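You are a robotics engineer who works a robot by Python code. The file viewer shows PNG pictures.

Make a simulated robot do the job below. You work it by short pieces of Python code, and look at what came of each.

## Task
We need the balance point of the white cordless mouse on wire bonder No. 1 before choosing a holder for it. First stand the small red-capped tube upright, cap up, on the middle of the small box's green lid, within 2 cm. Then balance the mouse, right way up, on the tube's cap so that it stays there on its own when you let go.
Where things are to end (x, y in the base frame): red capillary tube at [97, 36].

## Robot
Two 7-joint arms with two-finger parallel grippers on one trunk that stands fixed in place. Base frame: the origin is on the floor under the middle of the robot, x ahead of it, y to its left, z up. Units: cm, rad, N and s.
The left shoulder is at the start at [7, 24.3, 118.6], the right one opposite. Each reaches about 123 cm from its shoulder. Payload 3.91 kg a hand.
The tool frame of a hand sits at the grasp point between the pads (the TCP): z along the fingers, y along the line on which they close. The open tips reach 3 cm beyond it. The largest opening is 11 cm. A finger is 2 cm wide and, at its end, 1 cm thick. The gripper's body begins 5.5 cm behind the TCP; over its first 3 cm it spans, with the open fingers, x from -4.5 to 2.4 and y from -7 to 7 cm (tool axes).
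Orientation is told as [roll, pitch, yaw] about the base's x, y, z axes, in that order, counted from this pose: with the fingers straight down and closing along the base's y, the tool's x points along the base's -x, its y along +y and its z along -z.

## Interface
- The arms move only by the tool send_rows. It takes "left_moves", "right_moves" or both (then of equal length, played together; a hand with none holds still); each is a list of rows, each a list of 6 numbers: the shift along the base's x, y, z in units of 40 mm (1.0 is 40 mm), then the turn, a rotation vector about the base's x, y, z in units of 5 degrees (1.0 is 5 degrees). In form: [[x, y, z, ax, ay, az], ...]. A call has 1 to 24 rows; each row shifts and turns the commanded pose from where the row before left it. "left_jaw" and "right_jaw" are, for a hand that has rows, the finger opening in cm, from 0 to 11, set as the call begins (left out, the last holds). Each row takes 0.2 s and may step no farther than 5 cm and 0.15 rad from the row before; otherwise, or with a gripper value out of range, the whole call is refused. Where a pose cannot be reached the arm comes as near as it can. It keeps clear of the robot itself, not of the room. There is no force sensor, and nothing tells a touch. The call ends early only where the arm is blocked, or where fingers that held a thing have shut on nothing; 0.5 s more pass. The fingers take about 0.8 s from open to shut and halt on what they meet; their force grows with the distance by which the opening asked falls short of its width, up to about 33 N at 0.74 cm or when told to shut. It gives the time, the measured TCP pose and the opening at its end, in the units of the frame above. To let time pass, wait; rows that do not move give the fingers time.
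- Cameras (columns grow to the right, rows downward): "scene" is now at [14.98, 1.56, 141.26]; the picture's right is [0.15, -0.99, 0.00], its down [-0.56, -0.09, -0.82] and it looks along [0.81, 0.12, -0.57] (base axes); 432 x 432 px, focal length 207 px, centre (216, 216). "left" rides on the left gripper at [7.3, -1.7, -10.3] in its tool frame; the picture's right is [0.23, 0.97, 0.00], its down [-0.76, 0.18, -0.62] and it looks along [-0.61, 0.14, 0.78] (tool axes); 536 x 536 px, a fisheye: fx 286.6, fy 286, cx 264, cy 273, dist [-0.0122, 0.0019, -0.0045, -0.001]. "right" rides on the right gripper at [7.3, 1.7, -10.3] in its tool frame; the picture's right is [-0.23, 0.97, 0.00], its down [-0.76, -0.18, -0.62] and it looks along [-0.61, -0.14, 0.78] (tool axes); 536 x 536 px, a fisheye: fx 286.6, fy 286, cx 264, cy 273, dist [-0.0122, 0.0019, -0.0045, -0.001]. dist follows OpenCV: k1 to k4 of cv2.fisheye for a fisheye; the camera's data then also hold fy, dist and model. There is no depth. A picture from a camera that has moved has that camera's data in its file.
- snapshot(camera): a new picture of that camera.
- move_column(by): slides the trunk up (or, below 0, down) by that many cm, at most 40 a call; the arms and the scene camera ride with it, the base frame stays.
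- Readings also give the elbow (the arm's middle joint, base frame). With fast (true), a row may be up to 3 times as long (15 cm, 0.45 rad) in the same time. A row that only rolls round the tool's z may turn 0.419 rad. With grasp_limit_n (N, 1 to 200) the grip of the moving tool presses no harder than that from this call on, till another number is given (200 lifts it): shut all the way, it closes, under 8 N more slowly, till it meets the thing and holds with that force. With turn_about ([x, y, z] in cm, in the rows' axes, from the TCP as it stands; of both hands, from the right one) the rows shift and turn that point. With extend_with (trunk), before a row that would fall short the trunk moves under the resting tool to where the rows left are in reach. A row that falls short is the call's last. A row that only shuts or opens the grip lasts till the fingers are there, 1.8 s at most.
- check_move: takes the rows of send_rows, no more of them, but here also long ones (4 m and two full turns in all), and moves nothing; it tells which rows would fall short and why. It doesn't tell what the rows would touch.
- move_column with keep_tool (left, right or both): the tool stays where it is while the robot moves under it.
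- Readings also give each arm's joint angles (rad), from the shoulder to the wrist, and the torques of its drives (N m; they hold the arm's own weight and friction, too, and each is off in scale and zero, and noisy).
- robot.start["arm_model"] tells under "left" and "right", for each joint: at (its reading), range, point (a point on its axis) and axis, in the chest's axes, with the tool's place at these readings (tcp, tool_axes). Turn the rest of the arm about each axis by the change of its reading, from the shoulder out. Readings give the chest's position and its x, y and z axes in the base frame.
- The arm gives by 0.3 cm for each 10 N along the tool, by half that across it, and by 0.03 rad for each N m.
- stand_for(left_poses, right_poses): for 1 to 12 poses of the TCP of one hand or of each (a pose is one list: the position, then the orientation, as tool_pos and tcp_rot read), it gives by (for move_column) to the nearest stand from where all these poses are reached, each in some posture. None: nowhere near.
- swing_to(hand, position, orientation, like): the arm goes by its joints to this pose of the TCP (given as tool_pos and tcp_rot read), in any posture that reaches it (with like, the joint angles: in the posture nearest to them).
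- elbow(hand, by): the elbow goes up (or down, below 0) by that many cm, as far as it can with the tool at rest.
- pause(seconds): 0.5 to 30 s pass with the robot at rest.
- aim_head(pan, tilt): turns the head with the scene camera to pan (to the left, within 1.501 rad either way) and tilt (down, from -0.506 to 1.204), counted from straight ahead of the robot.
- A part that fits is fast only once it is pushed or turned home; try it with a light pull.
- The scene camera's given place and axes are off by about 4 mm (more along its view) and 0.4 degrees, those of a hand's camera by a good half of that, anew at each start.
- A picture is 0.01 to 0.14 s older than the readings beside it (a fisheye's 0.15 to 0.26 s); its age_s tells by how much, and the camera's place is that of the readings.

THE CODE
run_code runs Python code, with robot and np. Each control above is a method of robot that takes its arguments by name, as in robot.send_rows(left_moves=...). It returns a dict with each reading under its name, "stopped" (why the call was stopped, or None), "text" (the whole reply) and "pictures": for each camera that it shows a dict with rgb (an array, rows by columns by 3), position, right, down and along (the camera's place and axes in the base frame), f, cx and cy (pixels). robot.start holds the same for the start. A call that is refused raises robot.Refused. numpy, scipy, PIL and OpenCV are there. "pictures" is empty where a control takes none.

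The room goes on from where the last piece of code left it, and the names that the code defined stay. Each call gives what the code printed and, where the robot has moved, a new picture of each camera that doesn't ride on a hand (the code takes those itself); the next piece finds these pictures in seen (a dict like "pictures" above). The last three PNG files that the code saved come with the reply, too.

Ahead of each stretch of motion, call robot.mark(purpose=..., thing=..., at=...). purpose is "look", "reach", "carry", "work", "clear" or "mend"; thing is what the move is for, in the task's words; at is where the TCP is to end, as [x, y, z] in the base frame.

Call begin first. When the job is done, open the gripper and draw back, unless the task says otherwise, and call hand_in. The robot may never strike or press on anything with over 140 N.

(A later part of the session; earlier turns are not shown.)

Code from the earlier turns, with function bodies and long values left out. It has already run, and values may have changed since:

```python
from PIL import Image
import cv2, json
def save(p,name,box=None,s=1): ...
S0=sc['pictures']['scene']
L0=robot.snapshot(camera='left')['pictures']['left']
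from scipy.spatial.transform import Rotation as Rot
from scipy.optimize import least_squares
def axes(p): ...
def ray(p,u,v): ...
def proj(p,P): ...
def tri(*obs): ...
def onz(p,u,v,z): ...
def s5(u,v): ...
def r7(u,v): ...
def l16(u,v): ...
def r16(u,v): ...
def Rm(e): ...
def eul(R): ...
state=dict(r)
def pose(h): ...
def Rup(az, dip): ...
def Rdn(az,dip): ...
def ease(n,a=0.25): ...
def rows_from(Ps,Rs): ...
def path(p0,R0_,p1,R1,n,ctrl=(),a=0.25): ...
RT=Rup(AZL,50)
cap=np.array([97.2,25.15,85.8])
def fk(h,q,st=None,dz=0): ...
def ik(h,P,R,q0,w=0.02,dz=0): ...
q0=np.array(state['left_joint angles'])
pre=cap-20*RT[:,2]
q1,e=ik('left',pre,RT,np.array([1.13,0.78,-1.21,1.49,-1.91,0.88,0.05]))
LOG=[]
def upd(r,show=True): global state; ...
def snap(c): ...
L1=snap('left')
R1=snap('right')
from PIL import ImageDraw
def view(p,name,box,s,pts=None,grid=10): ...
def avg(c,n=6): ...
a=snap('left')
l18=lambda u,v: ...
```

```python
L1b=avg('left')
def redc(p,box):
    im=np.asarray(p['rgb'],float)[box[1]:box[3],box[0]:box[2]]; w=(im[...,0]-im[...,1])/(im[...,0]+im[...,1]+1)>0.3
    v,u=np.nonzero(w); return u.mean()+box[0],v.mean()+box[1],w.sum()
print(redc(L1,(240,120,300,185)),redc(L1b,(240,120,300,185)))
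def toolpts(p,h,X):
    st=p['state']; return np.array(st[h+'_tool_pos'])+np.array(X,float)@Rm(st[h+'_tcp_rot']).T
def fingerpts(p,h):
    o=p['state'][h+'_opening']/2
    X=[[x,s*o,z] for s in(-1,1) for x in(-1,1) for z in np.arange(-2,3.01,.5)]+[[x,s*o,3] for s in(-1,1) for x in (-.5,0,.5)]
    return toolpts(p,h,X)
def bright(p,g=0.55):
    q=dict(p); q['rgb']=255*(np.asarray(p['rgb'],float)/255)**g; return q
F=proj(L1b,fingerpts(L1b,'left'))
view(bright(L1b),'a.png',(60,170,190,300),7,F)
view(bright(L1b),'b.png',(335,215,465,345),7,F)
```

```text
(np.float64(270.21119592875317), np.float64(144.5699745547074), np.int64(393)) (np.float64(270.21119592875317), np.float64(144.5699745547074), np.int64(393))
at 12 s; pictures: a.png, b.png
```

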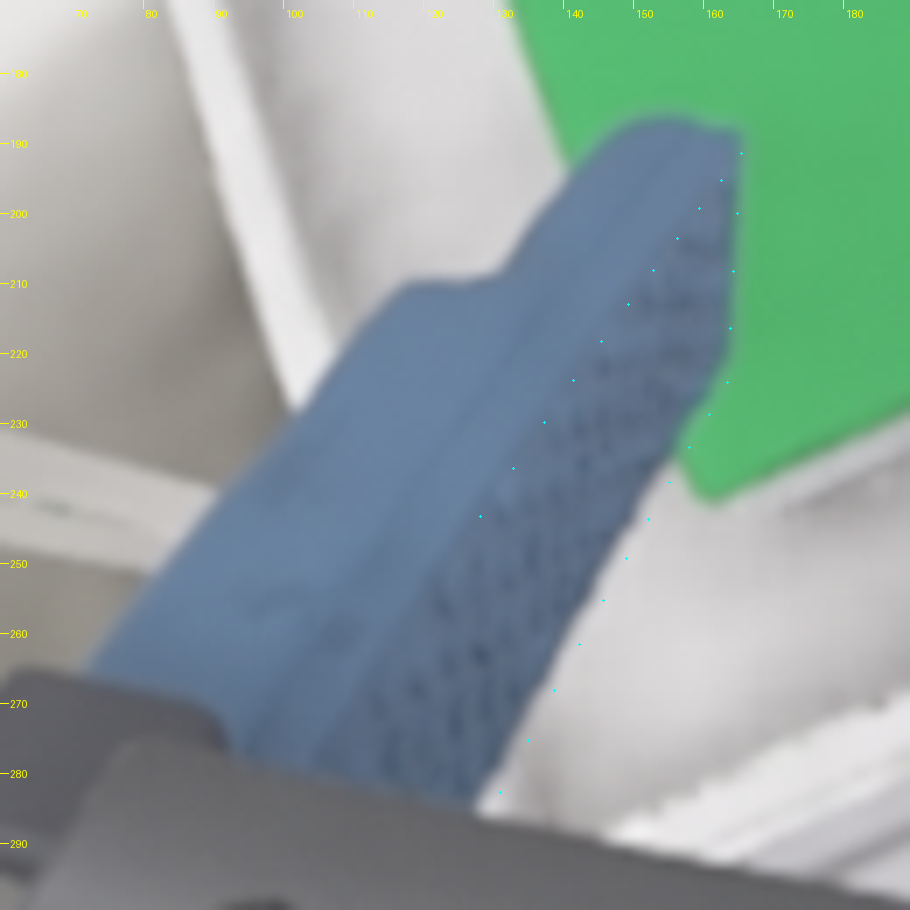

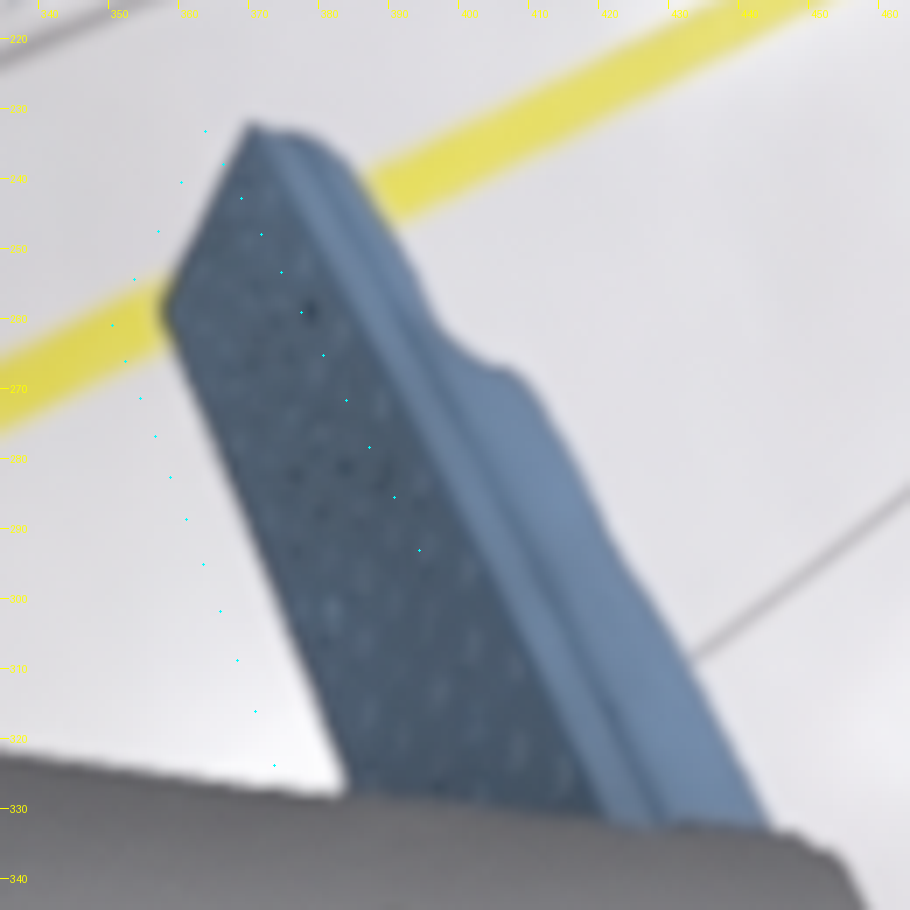

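```python
print(onz(L1b,270.7-3.3,142.7+2,86.8))
CMD={'left':(pre.copy(),RT.copy()),'right':pose('right')}
def go(h,P,R=None,n=None,jaw=None,ctrl=(),show=False,a=0.25,frm=None,**kw):
    p0,R0_=frm or pose(h); R=R0_ if R is None else R
    if n is None:
        n=int(max(2,np.ceil(np.linalg.norm(np.array(P)-p0)/2.2),np.ceil(Rot.from_matrix(R@R0_.T).magnitude()/0.095)))
    args={h+'_moves':path(p0,R0_,P,R,n,ctrl,a)}
    if jaw is not None: args[h+'_jaw']=jaw
    r=upd(robot.send_rows(**args,**kw),show); CMD[h]=(np.array(P,float),R)
    p,Rr=pose(h); print(h,p,'err',(p-P).round(2),np.degrees(Rot.from_matrix(Rr@R.T).as_rotvec()).round(2),'open',r[h+'_opening'],'q',r[h+'_joint angles'],'tq',r[h+'_joint torques'],'t',r['clock'])
    return r
cap=np.array([97.1,25.0,86.1])
r=go('left',cap-7.5*RT[:,2],RT,jaw=5.0)
print(r['pictures'].keys())
L2=avg('left'); save(L2,'l.png',None,1.8)
view(bright(L2),'a.png',(190,130,350,270),6,proj(L2,fingerpts(L2,'left')))
```

```text
[97.363 24.791 86.8  ]
left [93.15 27.62 91.77] err [-0.   -0.15 -0.08] [0.18 0.02 0.07] open 4.98 q [1.152, 0.88, -1.189, 1.634, -1.906, 0.935, 0.103] tq [44.29, 9.35, 18.56, 8.38, -0.01, -0.22, 0.42] t 13.5
dict_keys([])
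at 14 s; pictures: scene, l.png, a.png
```

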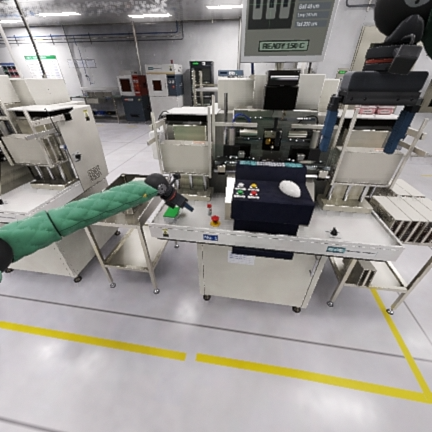

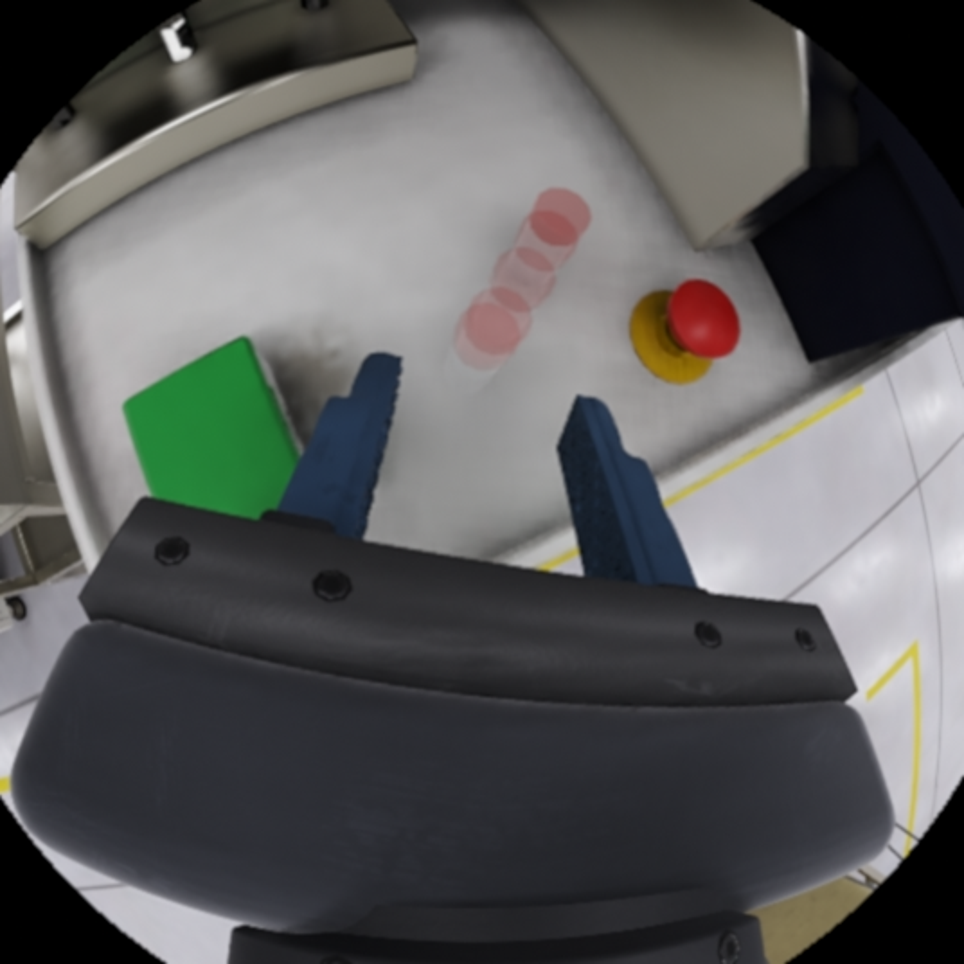

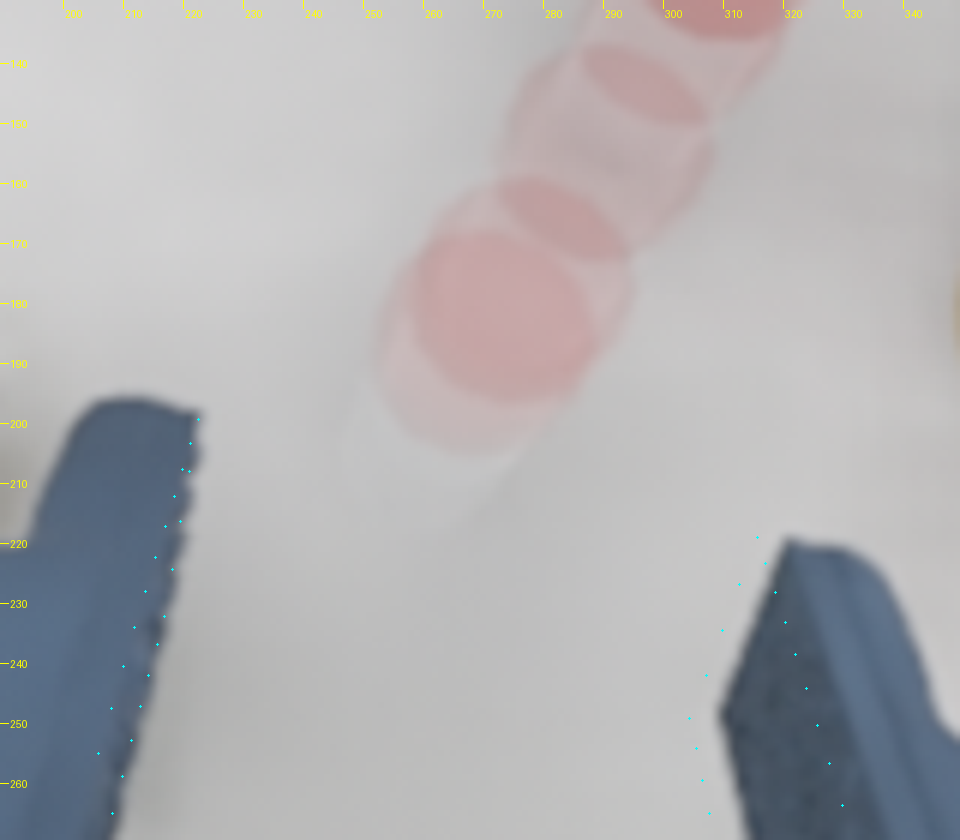

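```python
a=snap('left');b=snap('left');print(redc(a,(270,80,345,160)),redc(b,(270,80,345,160)))
L2=avg('left',3); save(L2,'l.png',None,1.8)
view(L2,'a.png',(260,90,350,190),10)
R2=avg('right',3); view(R2,'r.png',(380,170,536,320),6)
```

```text
(np.float64(310.9173859432799), np.float64(120.07398273736129), np.int64(811)) (np.float64(310.9429987608426), np.float64(120.03717472118959), np.int64(807))
at 14 s; pictures: l.png, a.png, r.png
```

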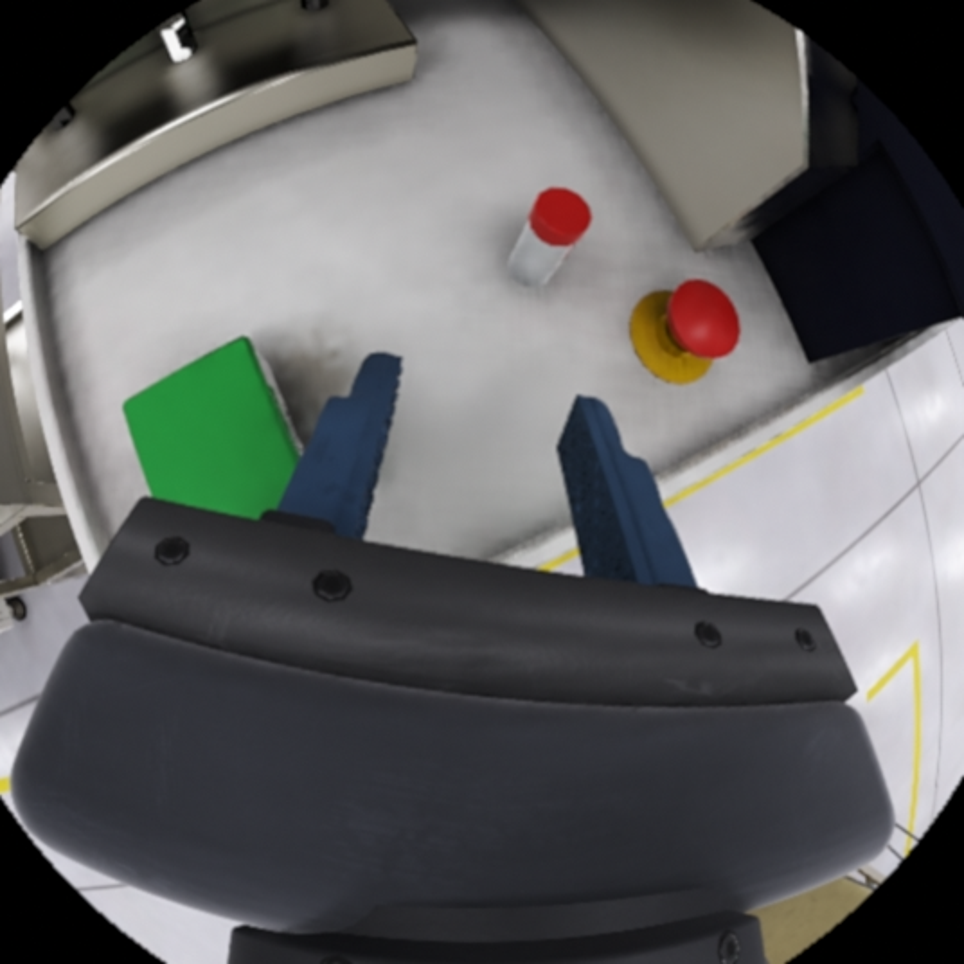

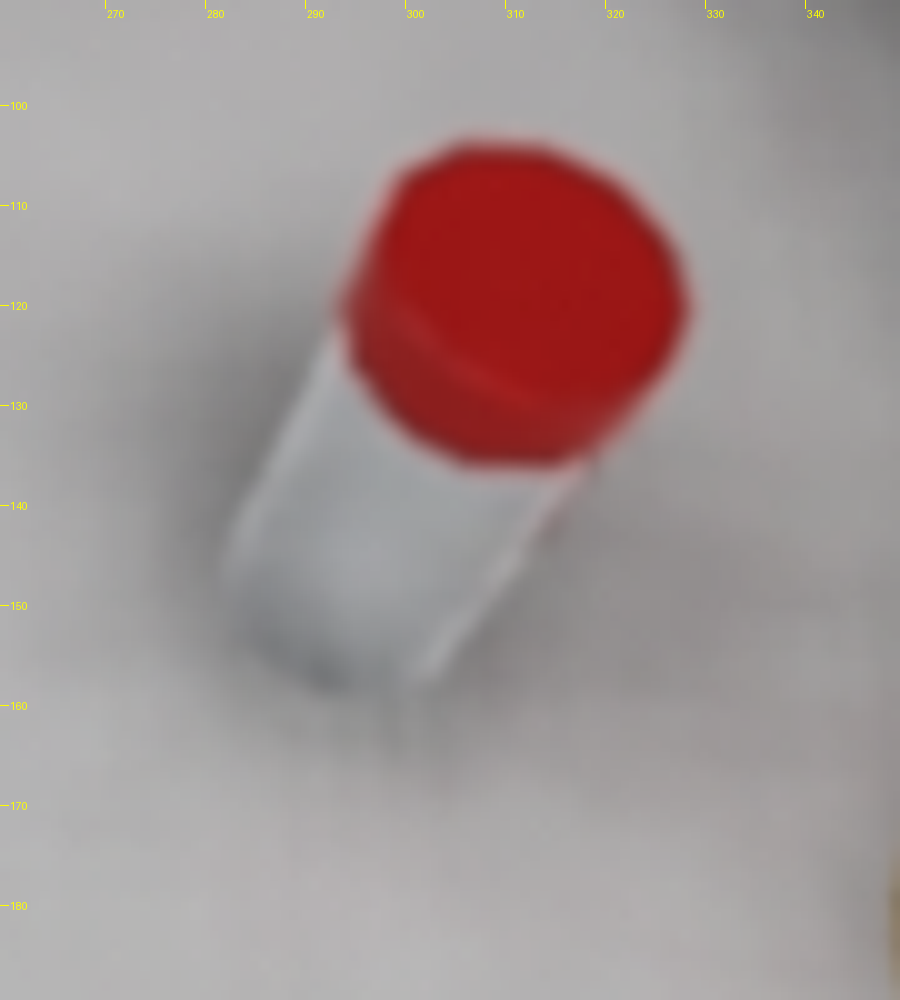

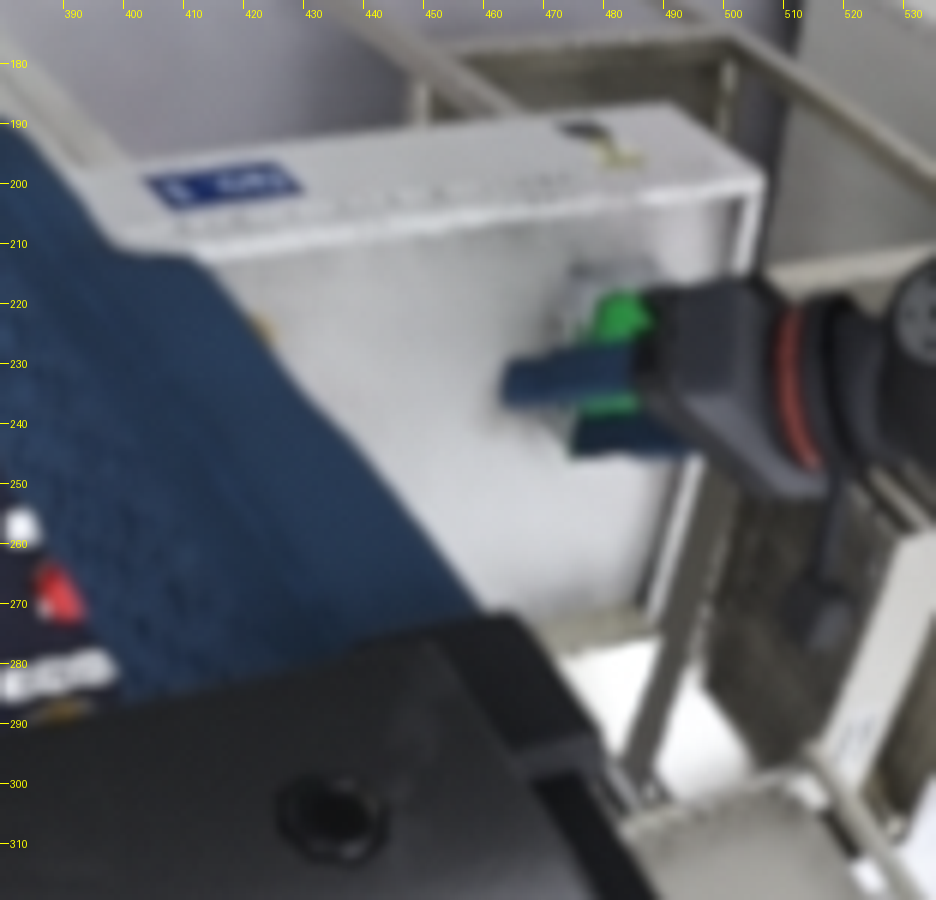

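```python
from scipy.spatial import ConvexHull
from scipy import ndimage as ndi
def contour(field,level,box=None,seed=None,up=4,step=6):
    f=field if box is None else field[box[1]:box[3],box[0]:box[2]]
    g=cv2.resize(f.astype(np.float32),None,fx=up,fy=up,interpolation=cv2.INTER_CUBIC)
    cs,_=cv2.findContours((g>level).astype(np.uint8),cv2.RETR_EXTERNAL,cv2.CHAIN_APPROX_NONE)
    c=max(cs,key=cv2.contourArea)[::step,0,:].astype(float); c=(c+.5)/up-.5
    return c+([0,0] if box is None else box[:2])
def redcont(p,box):
    im=np.asarray(p['rgb'],float); f=im[...,0]-im[...,1]; s=f[box[1]:box[3],box[0]:box[2]]
    return contour(f,0.45*np.median(s[s>0.6*s.max()]),box)
def greencont(p,box):
    im=np.asarray(p['rgb'],float); f=im[...,1]-np.maximum(im[...,0],im[...,2]); s=f[box[1]:box[3],box[0]:box[2]]
    c=contour(f,0.45*np.median(s[s>0.6*s.max()]),box,step=10)
    mx=ndi.maximum_filter(im[...,0],5); dark=ndi.minimum_filter(im[...,1]-im[...,2],9)
    i,j=c[:,1].round().astype(int),c[:,0].round().astype(int)
    return c[(mx[i,j]>90)&(dark[i,j]>-15)]
def rays(p,uv):
    uv=np.atleast_2d(uv)
    if 'dist' in p:
        x=(uv[:,0]-p['cx'])/p['f']; y=(uv[:,1]-p['cy'])/p['fy']; td=np.hypot(x,y)+1e-9; t=td.copy(); k=p['dist']
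        for i in range(8): t=td/(1+k[0]*t**2+k[1]*t**4+k[2]*t**6+k[3]*t**8)
        d=np.c_[np.sin(t)*x/td,np.sin(t)*y/td,np.cos(t)]
    else: d=np.c_[(uv[:,0]-p['cx'])/p['f'],(uv[:,1]-p['cy'])/p['f'],np.ones(len(uv))]
    d=d@axes(p); return d/np.linalg.norm(d,axis=1)[:,None]
def corr(p,d):
    q=dict(p); A=axes(p); q['position']=p['position']+np.array(d[:3])@A
    A2=Rot.from_rotvec(d[3:6]).as_matrix().T@A; q['right'],q['down'],q['along']=A2; return q
def silres(p,uv,X):
    D=X-p['position']; z=D.mean(0); z/=np.linalg.norm(z); x=np.cross(z,[.3,.5,.8]); x/=np.linalg.norm(x); B=np.array([x,np.cross(z,x),z])
    m=D@B.T; m=m[:,:2]/m[:,2:]; o=rays(p,uv)@B.T; o=o[:,:2]/o[:,2:]
    E=ConvexHull(m).equations; return (o@E[:,:2].T+E[:,2]).max(1)*p['f']
def cyl(x,y,zt,r,h,n=40):
    a=np.linspace(0,2*np.pi,n,endpoint=False); return np.vstack([np.c_[x+r*np.cos(a),y+r*np.sin(a),np.full(n,z)] for z in(zt,zt-h)])
def boxp(x,y,zt,yaw,L,W,h):
    c,s=np.cos(yaw),np.sin(yaw); return np.array([[x+c*i*L/2-s*j*W/2,y+s*i*L/2+c*j*W/2,z] for z in(zt,zt-h) for i in(-1,1) for j in(-1,1)])
S2=avg('scene',3)
R1['state']=LOG[0]; 
OB=[('L',L1b,'lid',greencont(L1b,(120,130,230,250))),('L',L2,'lid',greencont(L2,(55,175,180,300))),('R',R1,'lid',greencont(R1,(465,210,500,252))),('S',S0,'lid',greencont(S0,(158,200,186,222))),
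    ('L',L1b,'c1',redcont(L1b,(240,120,300,165))),('L',L2,'c2',redcont(L2,(280,90,345,142)))]
FO=[('L',L1b,'left',[(1,-1,165.3,188.0),(-1,-1,163.2,221.0),(1,1,370,231.8),(-1,1,357.2,259)]),('L',L2,'left',[(1,-1,223.2,197.8),(1,1,320.5,218.8),(-1,1,309,248)])]
def fres(p,h,obs,e):
    o=p['state'][h+'_opening']/2+e; obs=np.array(obs,float)
    return (proj(p,toolpts(p,h,np.c_[obs[:,0],obs[:,1]*o,np.full(len(obs),3.)]))-obs[:,2:]).ravel()
def F(x):
    cam={'L':x[0:6],'R':x[6:12],'S':x[12:18]}; M={'lid':boxp(*x[18:25]),'c1':cyl(x[25],x[26],*x[29:32]),'c2':cyl(x[27],x[28],*x[29:32])}
    res=[x[:18]/np.array([.15]*3+[.003]*3+[.15]*3+[.003]*3+[.3,.3,.5]+[.005]*3),[(x[24]-.3)/.2,x[32]/.1]]
    for c,p,m,uv in OB: res.append(silres(corr(p,cam[c]),uv,M[m])/0.6*np.sqrt(8/len(uv)))
    for c,p,h,obs in FO: res.append(fres(corr(p,cam[c]),h,obs,x[32])/0.7)
    return np.concatenate(res)
x0=np.r_[np.zeros(18),97,36,84.5,0,9,6,.3,97.1,25,99.3,20,86.8,1.05,1.2,0]
s=least_squares(F,x0,loss='soft_l1',x_scale='jac'); sd=np.sqrt(np.diag(np.linalg.inv(s.jac.T@s.jac)))
print(s.cost);print(s.x[:18].reshape(3,6));print(s.x[18:]);print(sd[18:])
CAL={'left':s.x[:6],'right':s.x[6:12],'scene':s.x[12:18]}; X1=s.x
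Lc=corr(L2,CAL['left'])
view(L2,'a.png',(260,90,350,190),10,np.vstack([proj(Lc,cyl(X1[27],X1[28],*X1[29:32])),proj(Lc,cyl(X1[27],X1[28],81,0.95,0))]))
```

```text
15.550093497581473
[[-0.152 -0.021  0.234 -0.006 -0.001 -0.001]
 [ 0.032  0.045 -0.029 -0.001  0.002  0.001]
 [ 0.068 -0.093  0.022  0.003  0.002  0.   ]]
[ 96.982  35.83   85.347   0.003   8.961   6.045   0.22   96.929  24.936 100.606  20.09   86.698   1.102  -0.923   0.09 ]
[0.069 0.079 0.223 0.008 0.092 0.084 0.156 0.43  0.423 0.49  0.646 1.174 0.065 0.139 0.042]
at 14 s; pictures: a.png
```

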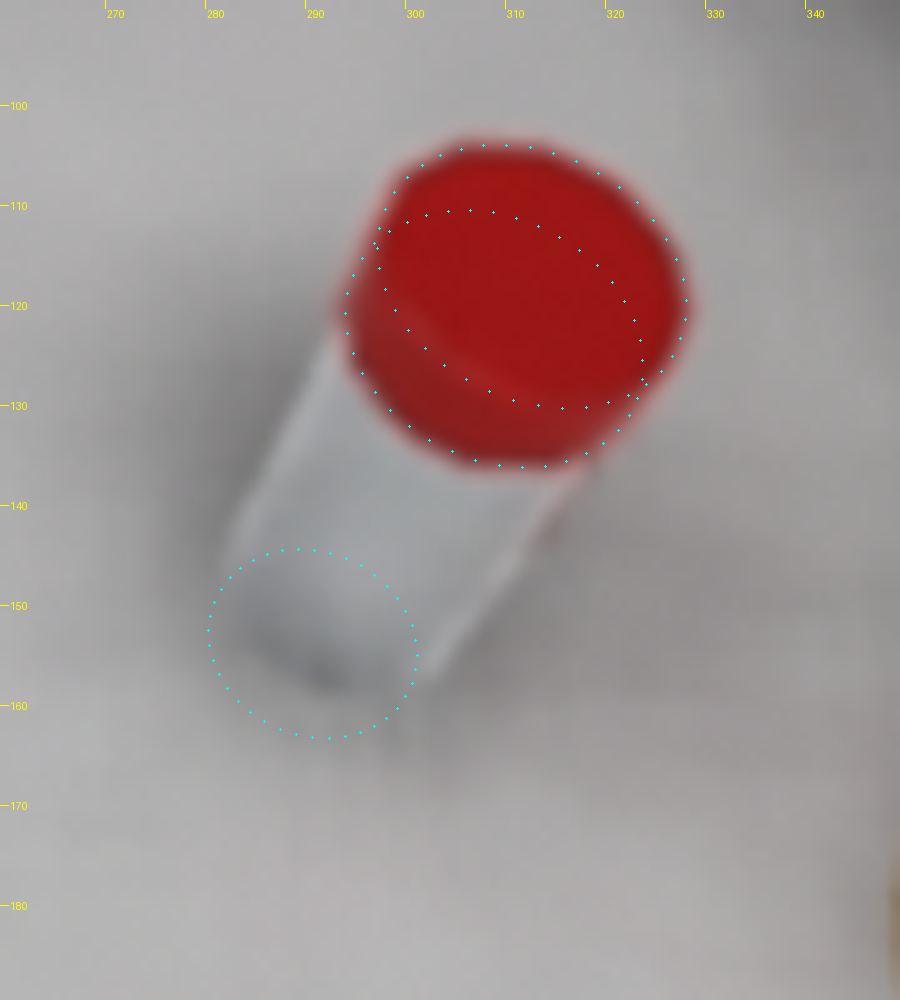

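```python
def redcont2(p,box):
    im=np.asarray(p['rgb'],float); f=im[...,0]-im[...,1]; s=f[box[1]:box[3],box[0]:box[2]]
    return contour(f,0.55*s.max(),box,step=3)
OB=OB[:6]+[('R',R1,'c1',redcont2(R1,(452,234,468,249))),('S',S0,'c1',redcont2(S0,(188,204,199,215))),('S',S2,'c2',redcont2(S2,(203,200,215,210)))]
x0=X1.copy(); x0[29]=87.5;x0[31]=1
s=least_squares(F,x0,loss='soft_l1',x_scale='jac'); sd=np.sqrt(np.diag(np.linalg.inv(s.jac.T@s.jac)))
print(s.cost);print(s.x[:18].reshape(3,6));print(s.x[18:]);print(sd[18:])
CAL={'left':s.x[:6],'right':s.x[6:12],'scene':s.x[12:18]}; X1=s.x
cl=lambda p:corr(p,CAL['left']); cr=lambda p:corr(p,CAL['right']); cs=lambda p:corr(p,CAL['scene'])
print('estop base',tri((cl(L1b),620/1.8-.5,273/1.8-.5),(cl(L2),672/1.8-.5,337/1.8-.5),(cs(S0),215.1,222.7)))
print('estop top',tri((cl(L1b),639/1.8-.5,256/1.8-.5),(cl(L2),705/1.8-.5,318/1.8-.5),(cs(S0),215.1,217.3)))
print('elev corner',tri((cl(L1b),434/1.8-.5,95/1.8-.5),(cl(L2),413/1.8-.5,79/1.8-.5),(cs(S0),209.9,200.7)))
print('bracket',tri((cl(L1b),703/1.8-.5,150/1.8-.5),(cl(L2),808/1.8-.5,165/1.8-.5),(cl(L0),193/4,140+375/4)),tri((cl(L1b),642/1.8-.5,215/1.8-.5),(cl(L2),700/1.8-.5,248/1.8-.5),(cl(L0),275/4,140+290/4)))
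view(bright(L2,1.5),'a.png',(260,90,350,190),10,np.vstack([proj(cl(L2),cyl(X1[27],X1[28],*X1[29:32])),proj(cl(L2),cyl(X1[27],X1[28],81.5,1.0,0))]))
view(R1,'b.png',(440,205,500,255),15,np.vstack([proj(cr(R1),cyl(X1[25],X1[26],*X1[29:32])),proj(cr(R1),cyl(X1[25],X1[26],81.5,1.0,0)),proj(cr(R1),boxp(*X1[18:25]))]))
```

```text
48.6987302216941
[[-0.127 -0.056  0.199 -0.009 -0.002 -0.002]
 [ 0.005  0.032 -0.038 -0.001  0.001  0.001]
 [-0.077 -0.054  0.894  0.002 -0.002  0.001]]
[ 96.999  35.899  85.225   0.003   9.015   6.098   0.218  97.019  24.872 100.747  19.909  87.258   1.134   0.834   0.097]
[0.072 0.084 0.225 0.008 0.093 0.086 0.16  0.09  0.079 0.084 0.098 0.214 0.026 0.114 0.041]
estop base (array([94.98, 14.32, 81.79]), [array([-1.1,  0.9]), array([ 0.8, -0.1]), array([ 0.2, -0.2])])
estop top (array([94.97, 14.3 , 84.97]), [array([-1.1,  0.6]), array([0.8, 0.3]), array([ 0.2, -0.2])])
elev corner (array([114.53,  20.41,  82.13]), [array([-0.2,  0.3]), array([ 0.2, -0.2]), array([ 0.1, -0. ])])
bracket (array([99.23,  9.64, 91.6 ]), [array([ 0.6, -2.1]), array([ 1.4, -2.4]), array([ 1.2, -1.8])]) (array([99.12,  9.64, 81.87]), [array([-0.3, -0.3]), array([ 1. , -0.5]), array([ 0.3, -0.3])])
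at 14 s; pictures: a.png, b.png
```

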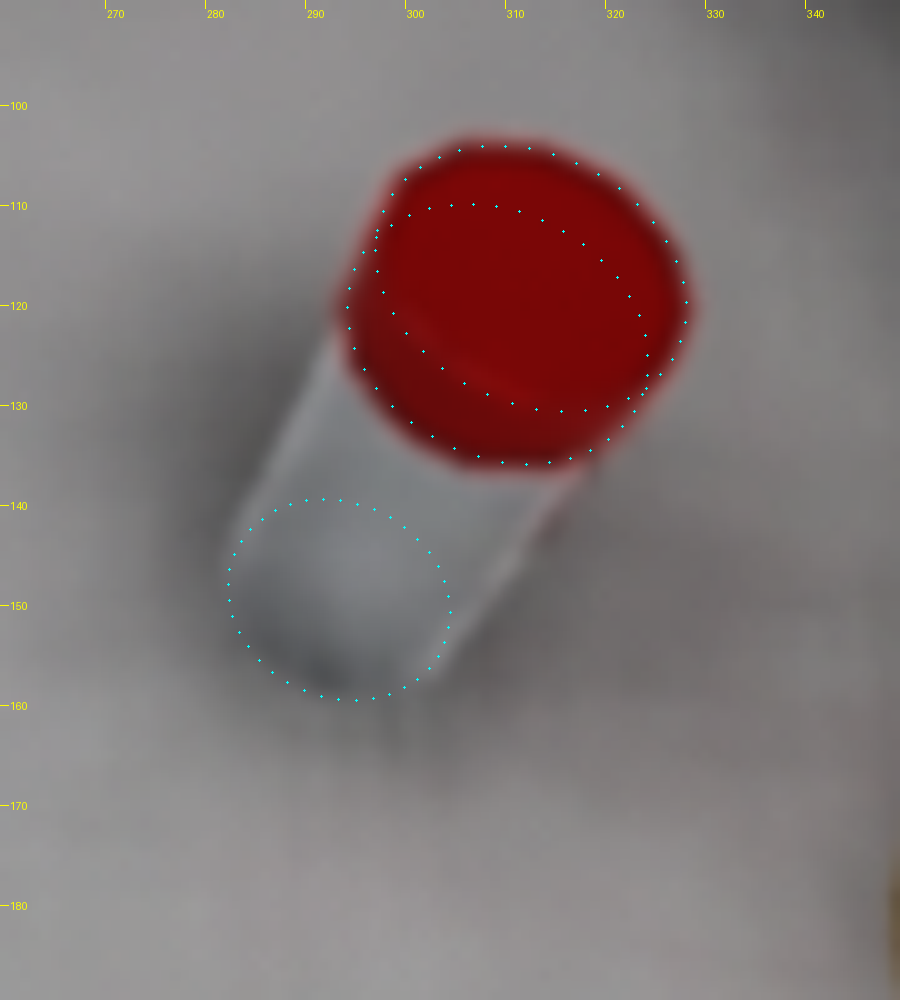

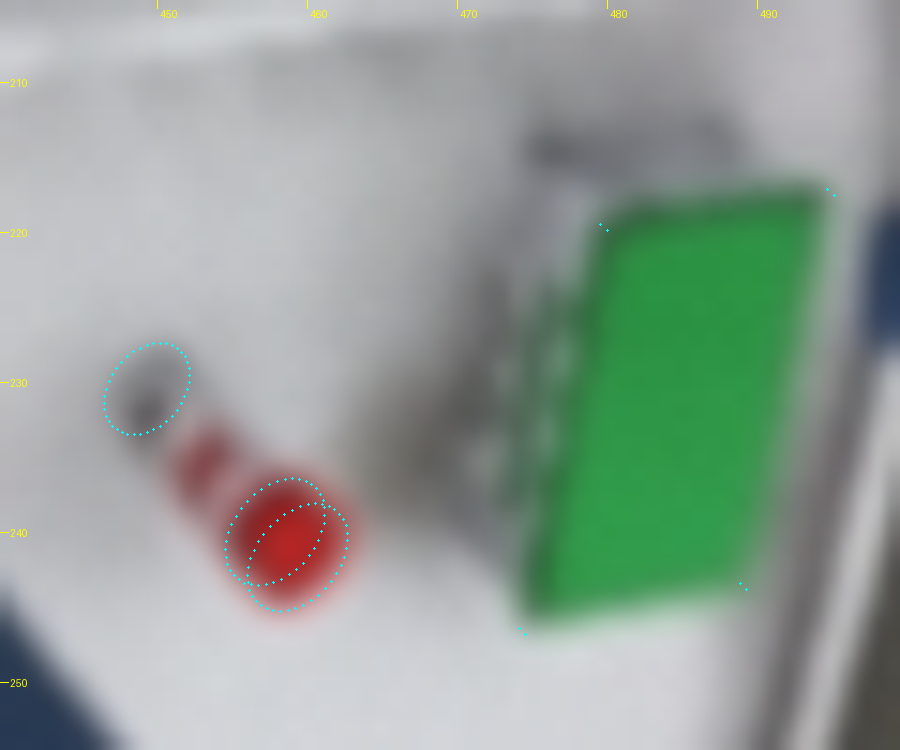

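```python
cap=np.array([100.7,20.0,86.9]); G=cap-1.7*RT[:,2]
robot.mark(purpose='reach',thing='red-capped tube',at=list(map(float,G)))
r=go('left',G,RT,n=8,ctrl=[G-4.5*RT[:,2]],frm=CMD['left'],a=0.35)
L3=snap('left');L3=snap('left'); save(L3,'l.png',None,1.8)
view(bright(L3,.8),'a.png',(190,170,350,310),6,proj(cl(L3),cyl(X1[27],X1[28],*X1[29:32])))
```

```text
left [99.57 20.76 88.35] err [-0.23  0.13  0.15] [ 0.15 -0.24  0.06] open 4.98 q [1.173, 0.702, -1.225, 1.445, -1.95, 0.908, 0.094] tq [48.0, 5.26, 18.21, 9.69, 0.19, -0.09, 0.49] t 16.4
at 16 s; pictures: scene, l.png, a.png
```

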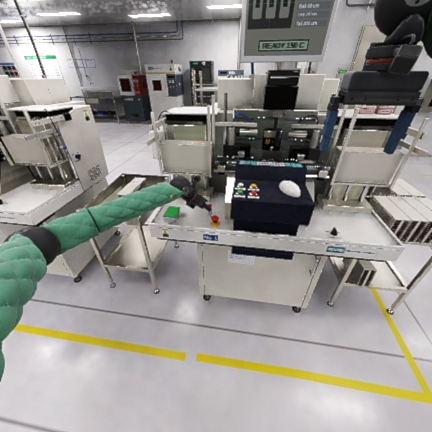

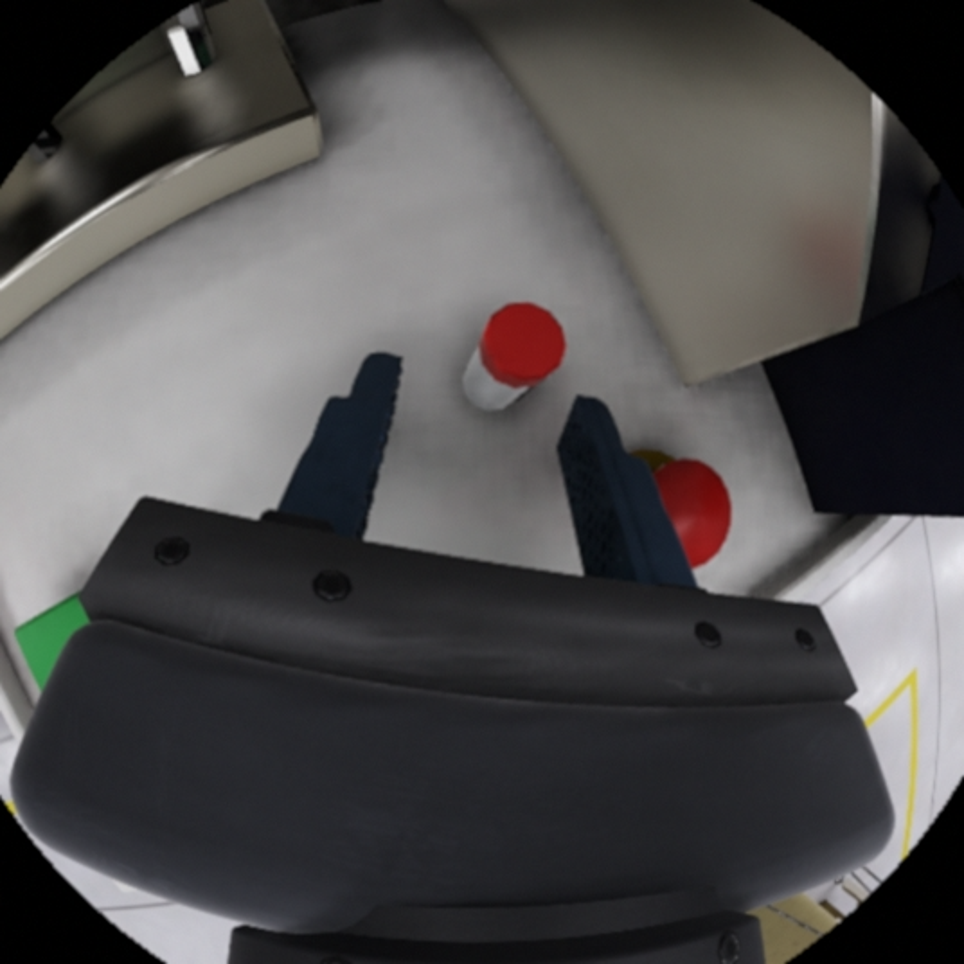

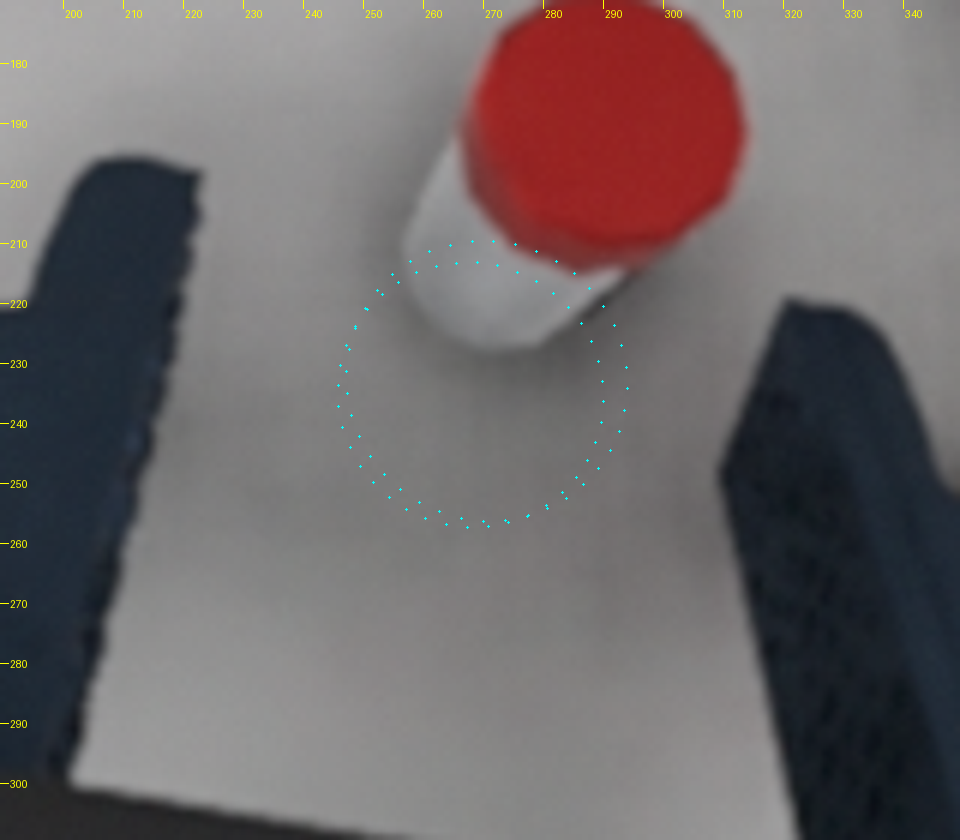

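```python
print(redc(L3,(250,150,330,225)))
for i in range(2):
    upd(robot.pause(seconds=0.5),False); L3=snap('left'); print(redc(L3,(250,130,350,225)),state['left_tool_pos'])
print(proj(cl(L3),np.array([[99.12,9.64,81.87],[114.53,20.41,82.13]]))*1.8)
c=redcont(L3,(250,130,350,225))
s=least_squares(lambda x:silres(cl(L3),c,cyl(x[0],x[1],x[2],1.11,0.9)),[102,18.5,87.4]);print(s.x,np.std(s.fun))
s=least_squares(lambda x:silres(cl(L3),c,cyl(x[0],x[1],87.4,x[2],x[3])),[102,18.5,1.1,.9]);print(s.x,np.std(s.fun))
view(bright(L3,.8),'a.png',(240,150,330,240),10,np.vstack([proj(cl(L3),cyl(*s.x[:2],87.4,*s.x[2:])),proj(cl(L3),cyl(*s.x[:2],81.8,1,0))]))
save(L3,'l.png',None,1.8)
```

```text
(np.float64(290.0710415412402), np.float64(191.24623720650212), np.int64(1661))
(np.float64(291.94518072289156), np.float64(190.17048192771085), np.int64(1660)) [99.56, 20.76, 88.36]
(np.float64(291.96144578313255), np.float64(190.14939759036145), np.int64(1660)) [99.56, 20.77, 88.36]
[[696.484 381.327]
 [321.121 156.169]]
[102.339  17.949  87.437] 0.3911461317423792
[102.334  17.958   1.128   0.719] 0.32595217960752654
at 17 s; pictures: scene, a.png, l.png
```

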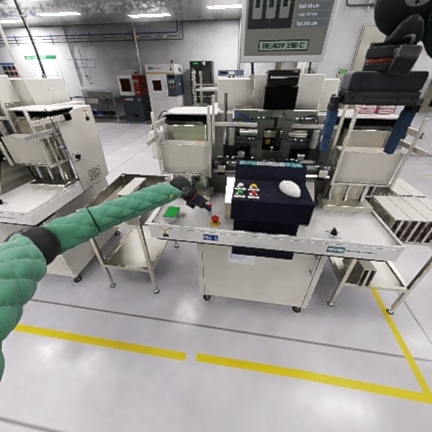

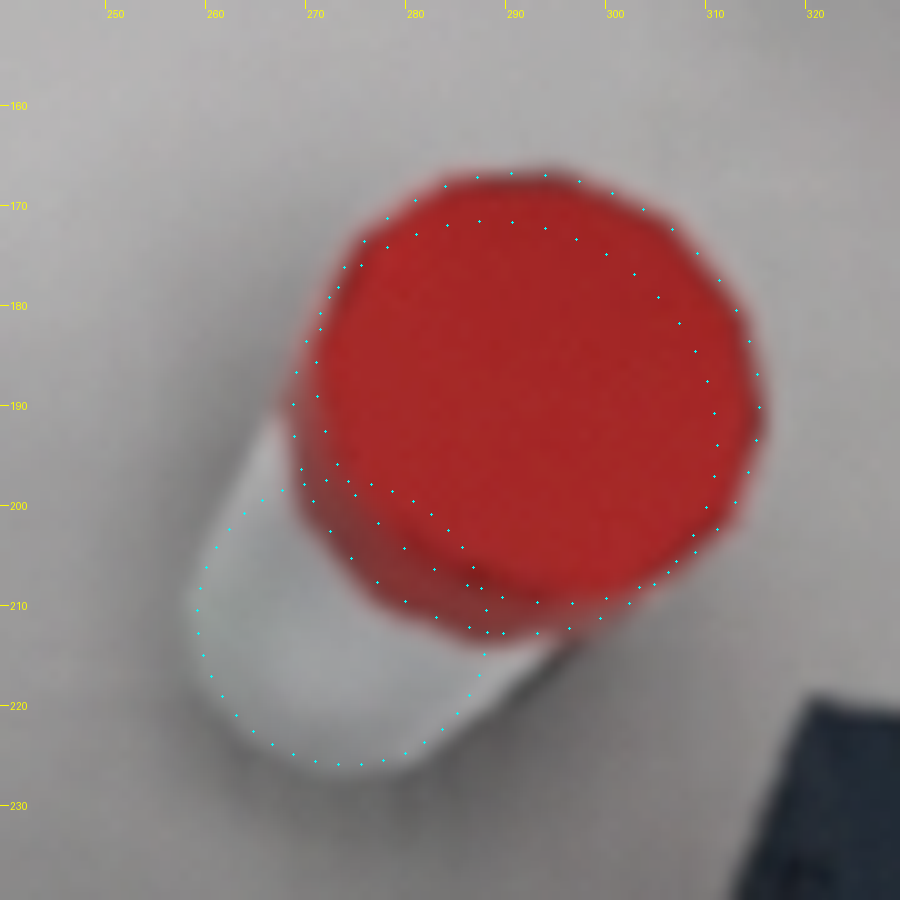

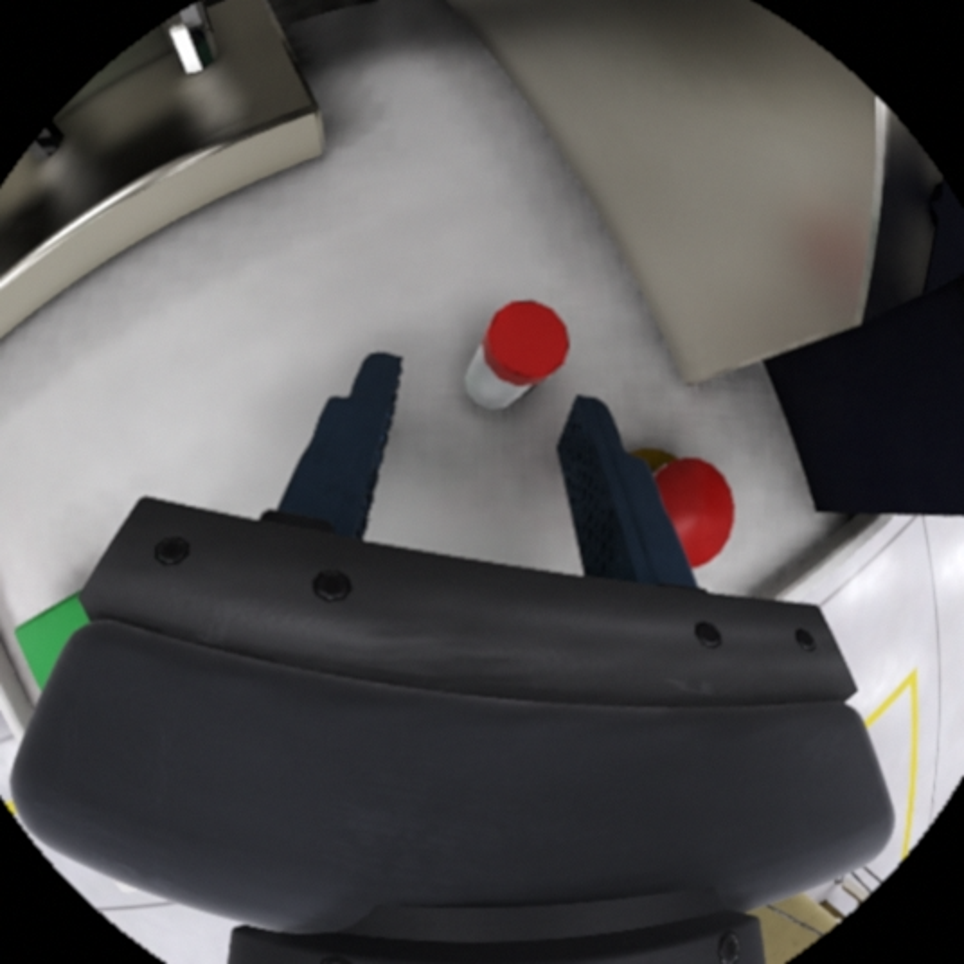

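```python
cap=np.array([102.33,17.95,86.95]); G=cap-1.7*RT[:,2]
robot.mark(purpose='reach',thing='red-capped tube',at=list(map(float,G)))
r=go('left',G,RT,n=4)
upd(robot.pause(seconds=0.5),False)
L4=snap('left')
c=redcont(L4,(230,190,310,280))
s=least_squares(lambda x:silres(cl(L4),c,cyl(x[0],x[1],87.4,x[2],0.8)),[102,18.,1.1]);print(s.x,np.std(s.fun))
p,R=pose('left'); print('cap in tool',R.T@(np.r_[s.x[:2],86.95]-p))
view(bright(L4,.8),'a.png',(190,170,350,310),6,proj(cl(L4),cyl(*cap[:2],87.4,1.12,.8)))
```

```text
left [101.48  18.51  87.94] err [ 0.05 -0.07 -0.31] [ 0.15 -0.24  0.06] open 4.98 q [1.183, 0.649, -1.229, 1.389, -1.958, 0.906, 0.089] tq [51.07, 6.17, 16.75, 9.48, -0.23, 0.04, 0.62] t 18.6
[102.335  17.821   1.13 ] 0.5935821240177728
cap in tool [0.198 0.088 1.474]
at 19 s; pictures: scene, a.png
```

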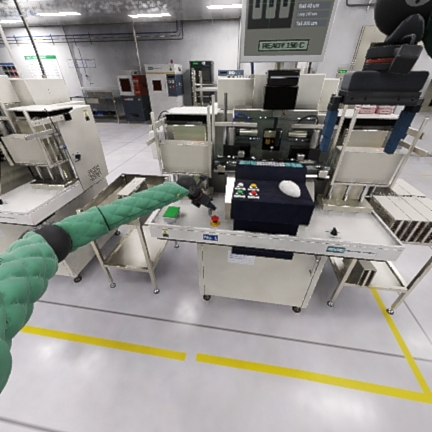

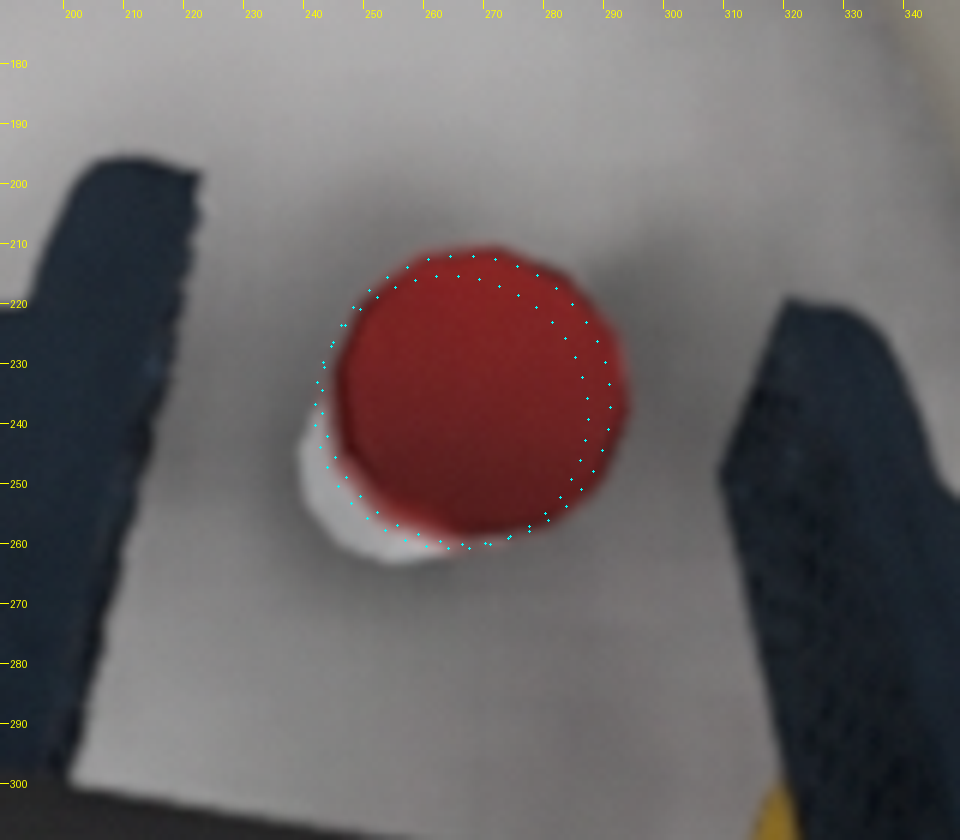

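```python
Z=[[0.]*6]
r=upd(robot.send_rows(left_moves=Z,left_jaw=0,grasp_limit_n=6))
L5=snap('left')
view(bright(L5,.8),'a.png',(190,170,350,310),6)
```

```text
clock: 21.4
left_tool_pos: [101.51, 18.53, 87.99]
left_tcp_rot: [-0.002, 0.691, 2.531]
left_opening: 2.32
left_joint angles: [1.185, 0.648, -1.229, 1.386, -1.951, 0.915, 0.087]
left_joint torques: [51.24, 4.13, 18.34, 9.57, -0.06, -0.06, 0.48]
left_elbow: [49.4, 54.01, 102.84]
right_tool_pos: [60.99, -19.85, 131.04]
right_tcp_rot: [-0.002, 0.002, 0.001]
right_opening: 10.96
right_joint angles: [1.777, 0.834, -1.147, 2.023, 1.97, -2.011, 1.307]
right_joint torques: [39.42, -3.55, 15.46, -5.89, 0.35, -0.06, 0.21]
right_elbow: [44.44, -62.19, 128.09]
left joints allow a turn about the tool's z of: [3.142, -3.491]
trunk travel left (down, up): [-63.1, 30.9]
chest position: [1.22, -0.04, 118.61]
chest axes: [[0.9999, 0.0, -0.0103], [0.0, 1.0, 0.0003], [0.0103, -0.0003, 0.9999]]
head pan, tilt: [0.15, 0.597]
at 21 s; pictures: scene, a.png
```

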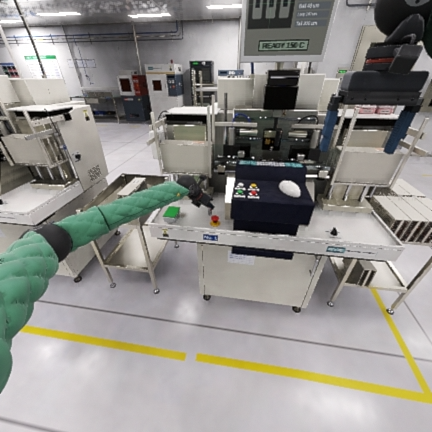

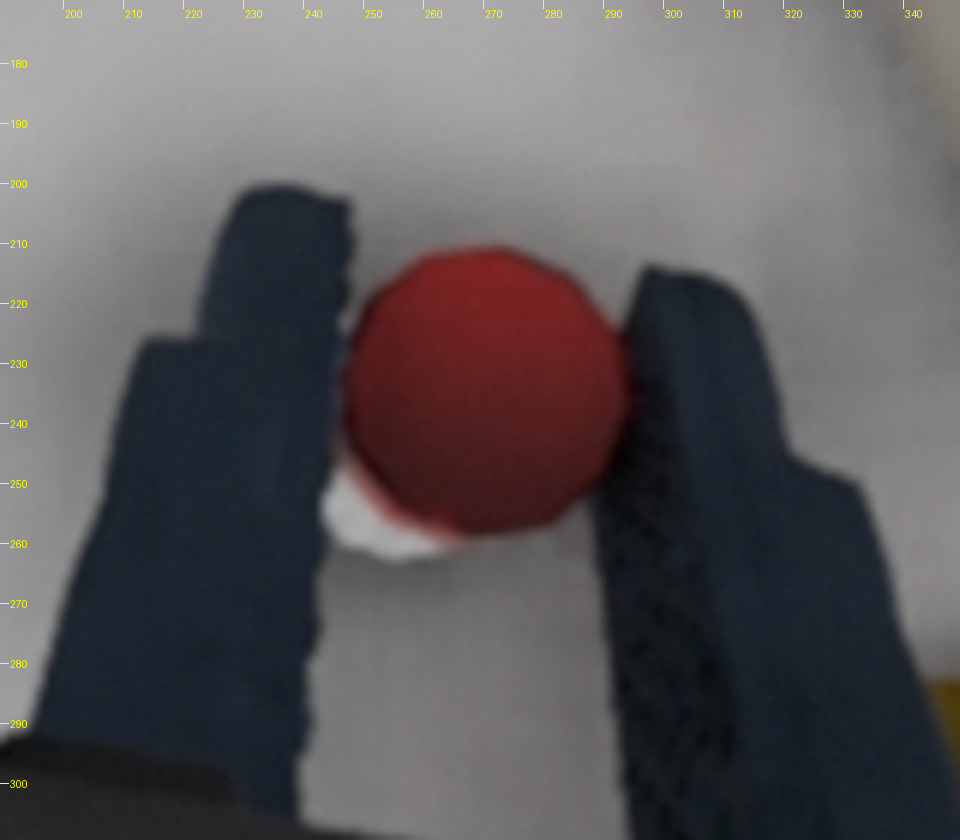

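```python
Gp,GR=pose('left')
place=Gp+[-5.33,18.1,3.5]
robot.mark(purpose='carry',thing='red-capped tube',at=list(map(float,place)))
r=go('left',place+[0,0,1.3],GR,n=16,ctrl=[Gp+[0,0,9],place+[0,0,5]])
upd(robot.pause(seconds=0.5),False)
L6=avg('left',3); R6=avg('right',4); S6=avg('scene',3)
save(L6,'l.png',None,1.8)
view(R6,'b.png',(460,200,520,265),14)
view(S6,'c.png',(150,185,195,230),18)
```

```text
left [96.28 36.53 92.87] err [ 0.1  -0.1   0.08] [-0.1  -0.14 -0.11] open 2.32 q [1.166, 0.918, -1.154, 1.501, -1.756, 0.942, -0.11] tq [43.72, 10.41, 18.19, 9.36, 0.03, -0.16, 0.57] t 25.5
at 26 s; pictures: scene, l.png, b.png, c.png
```

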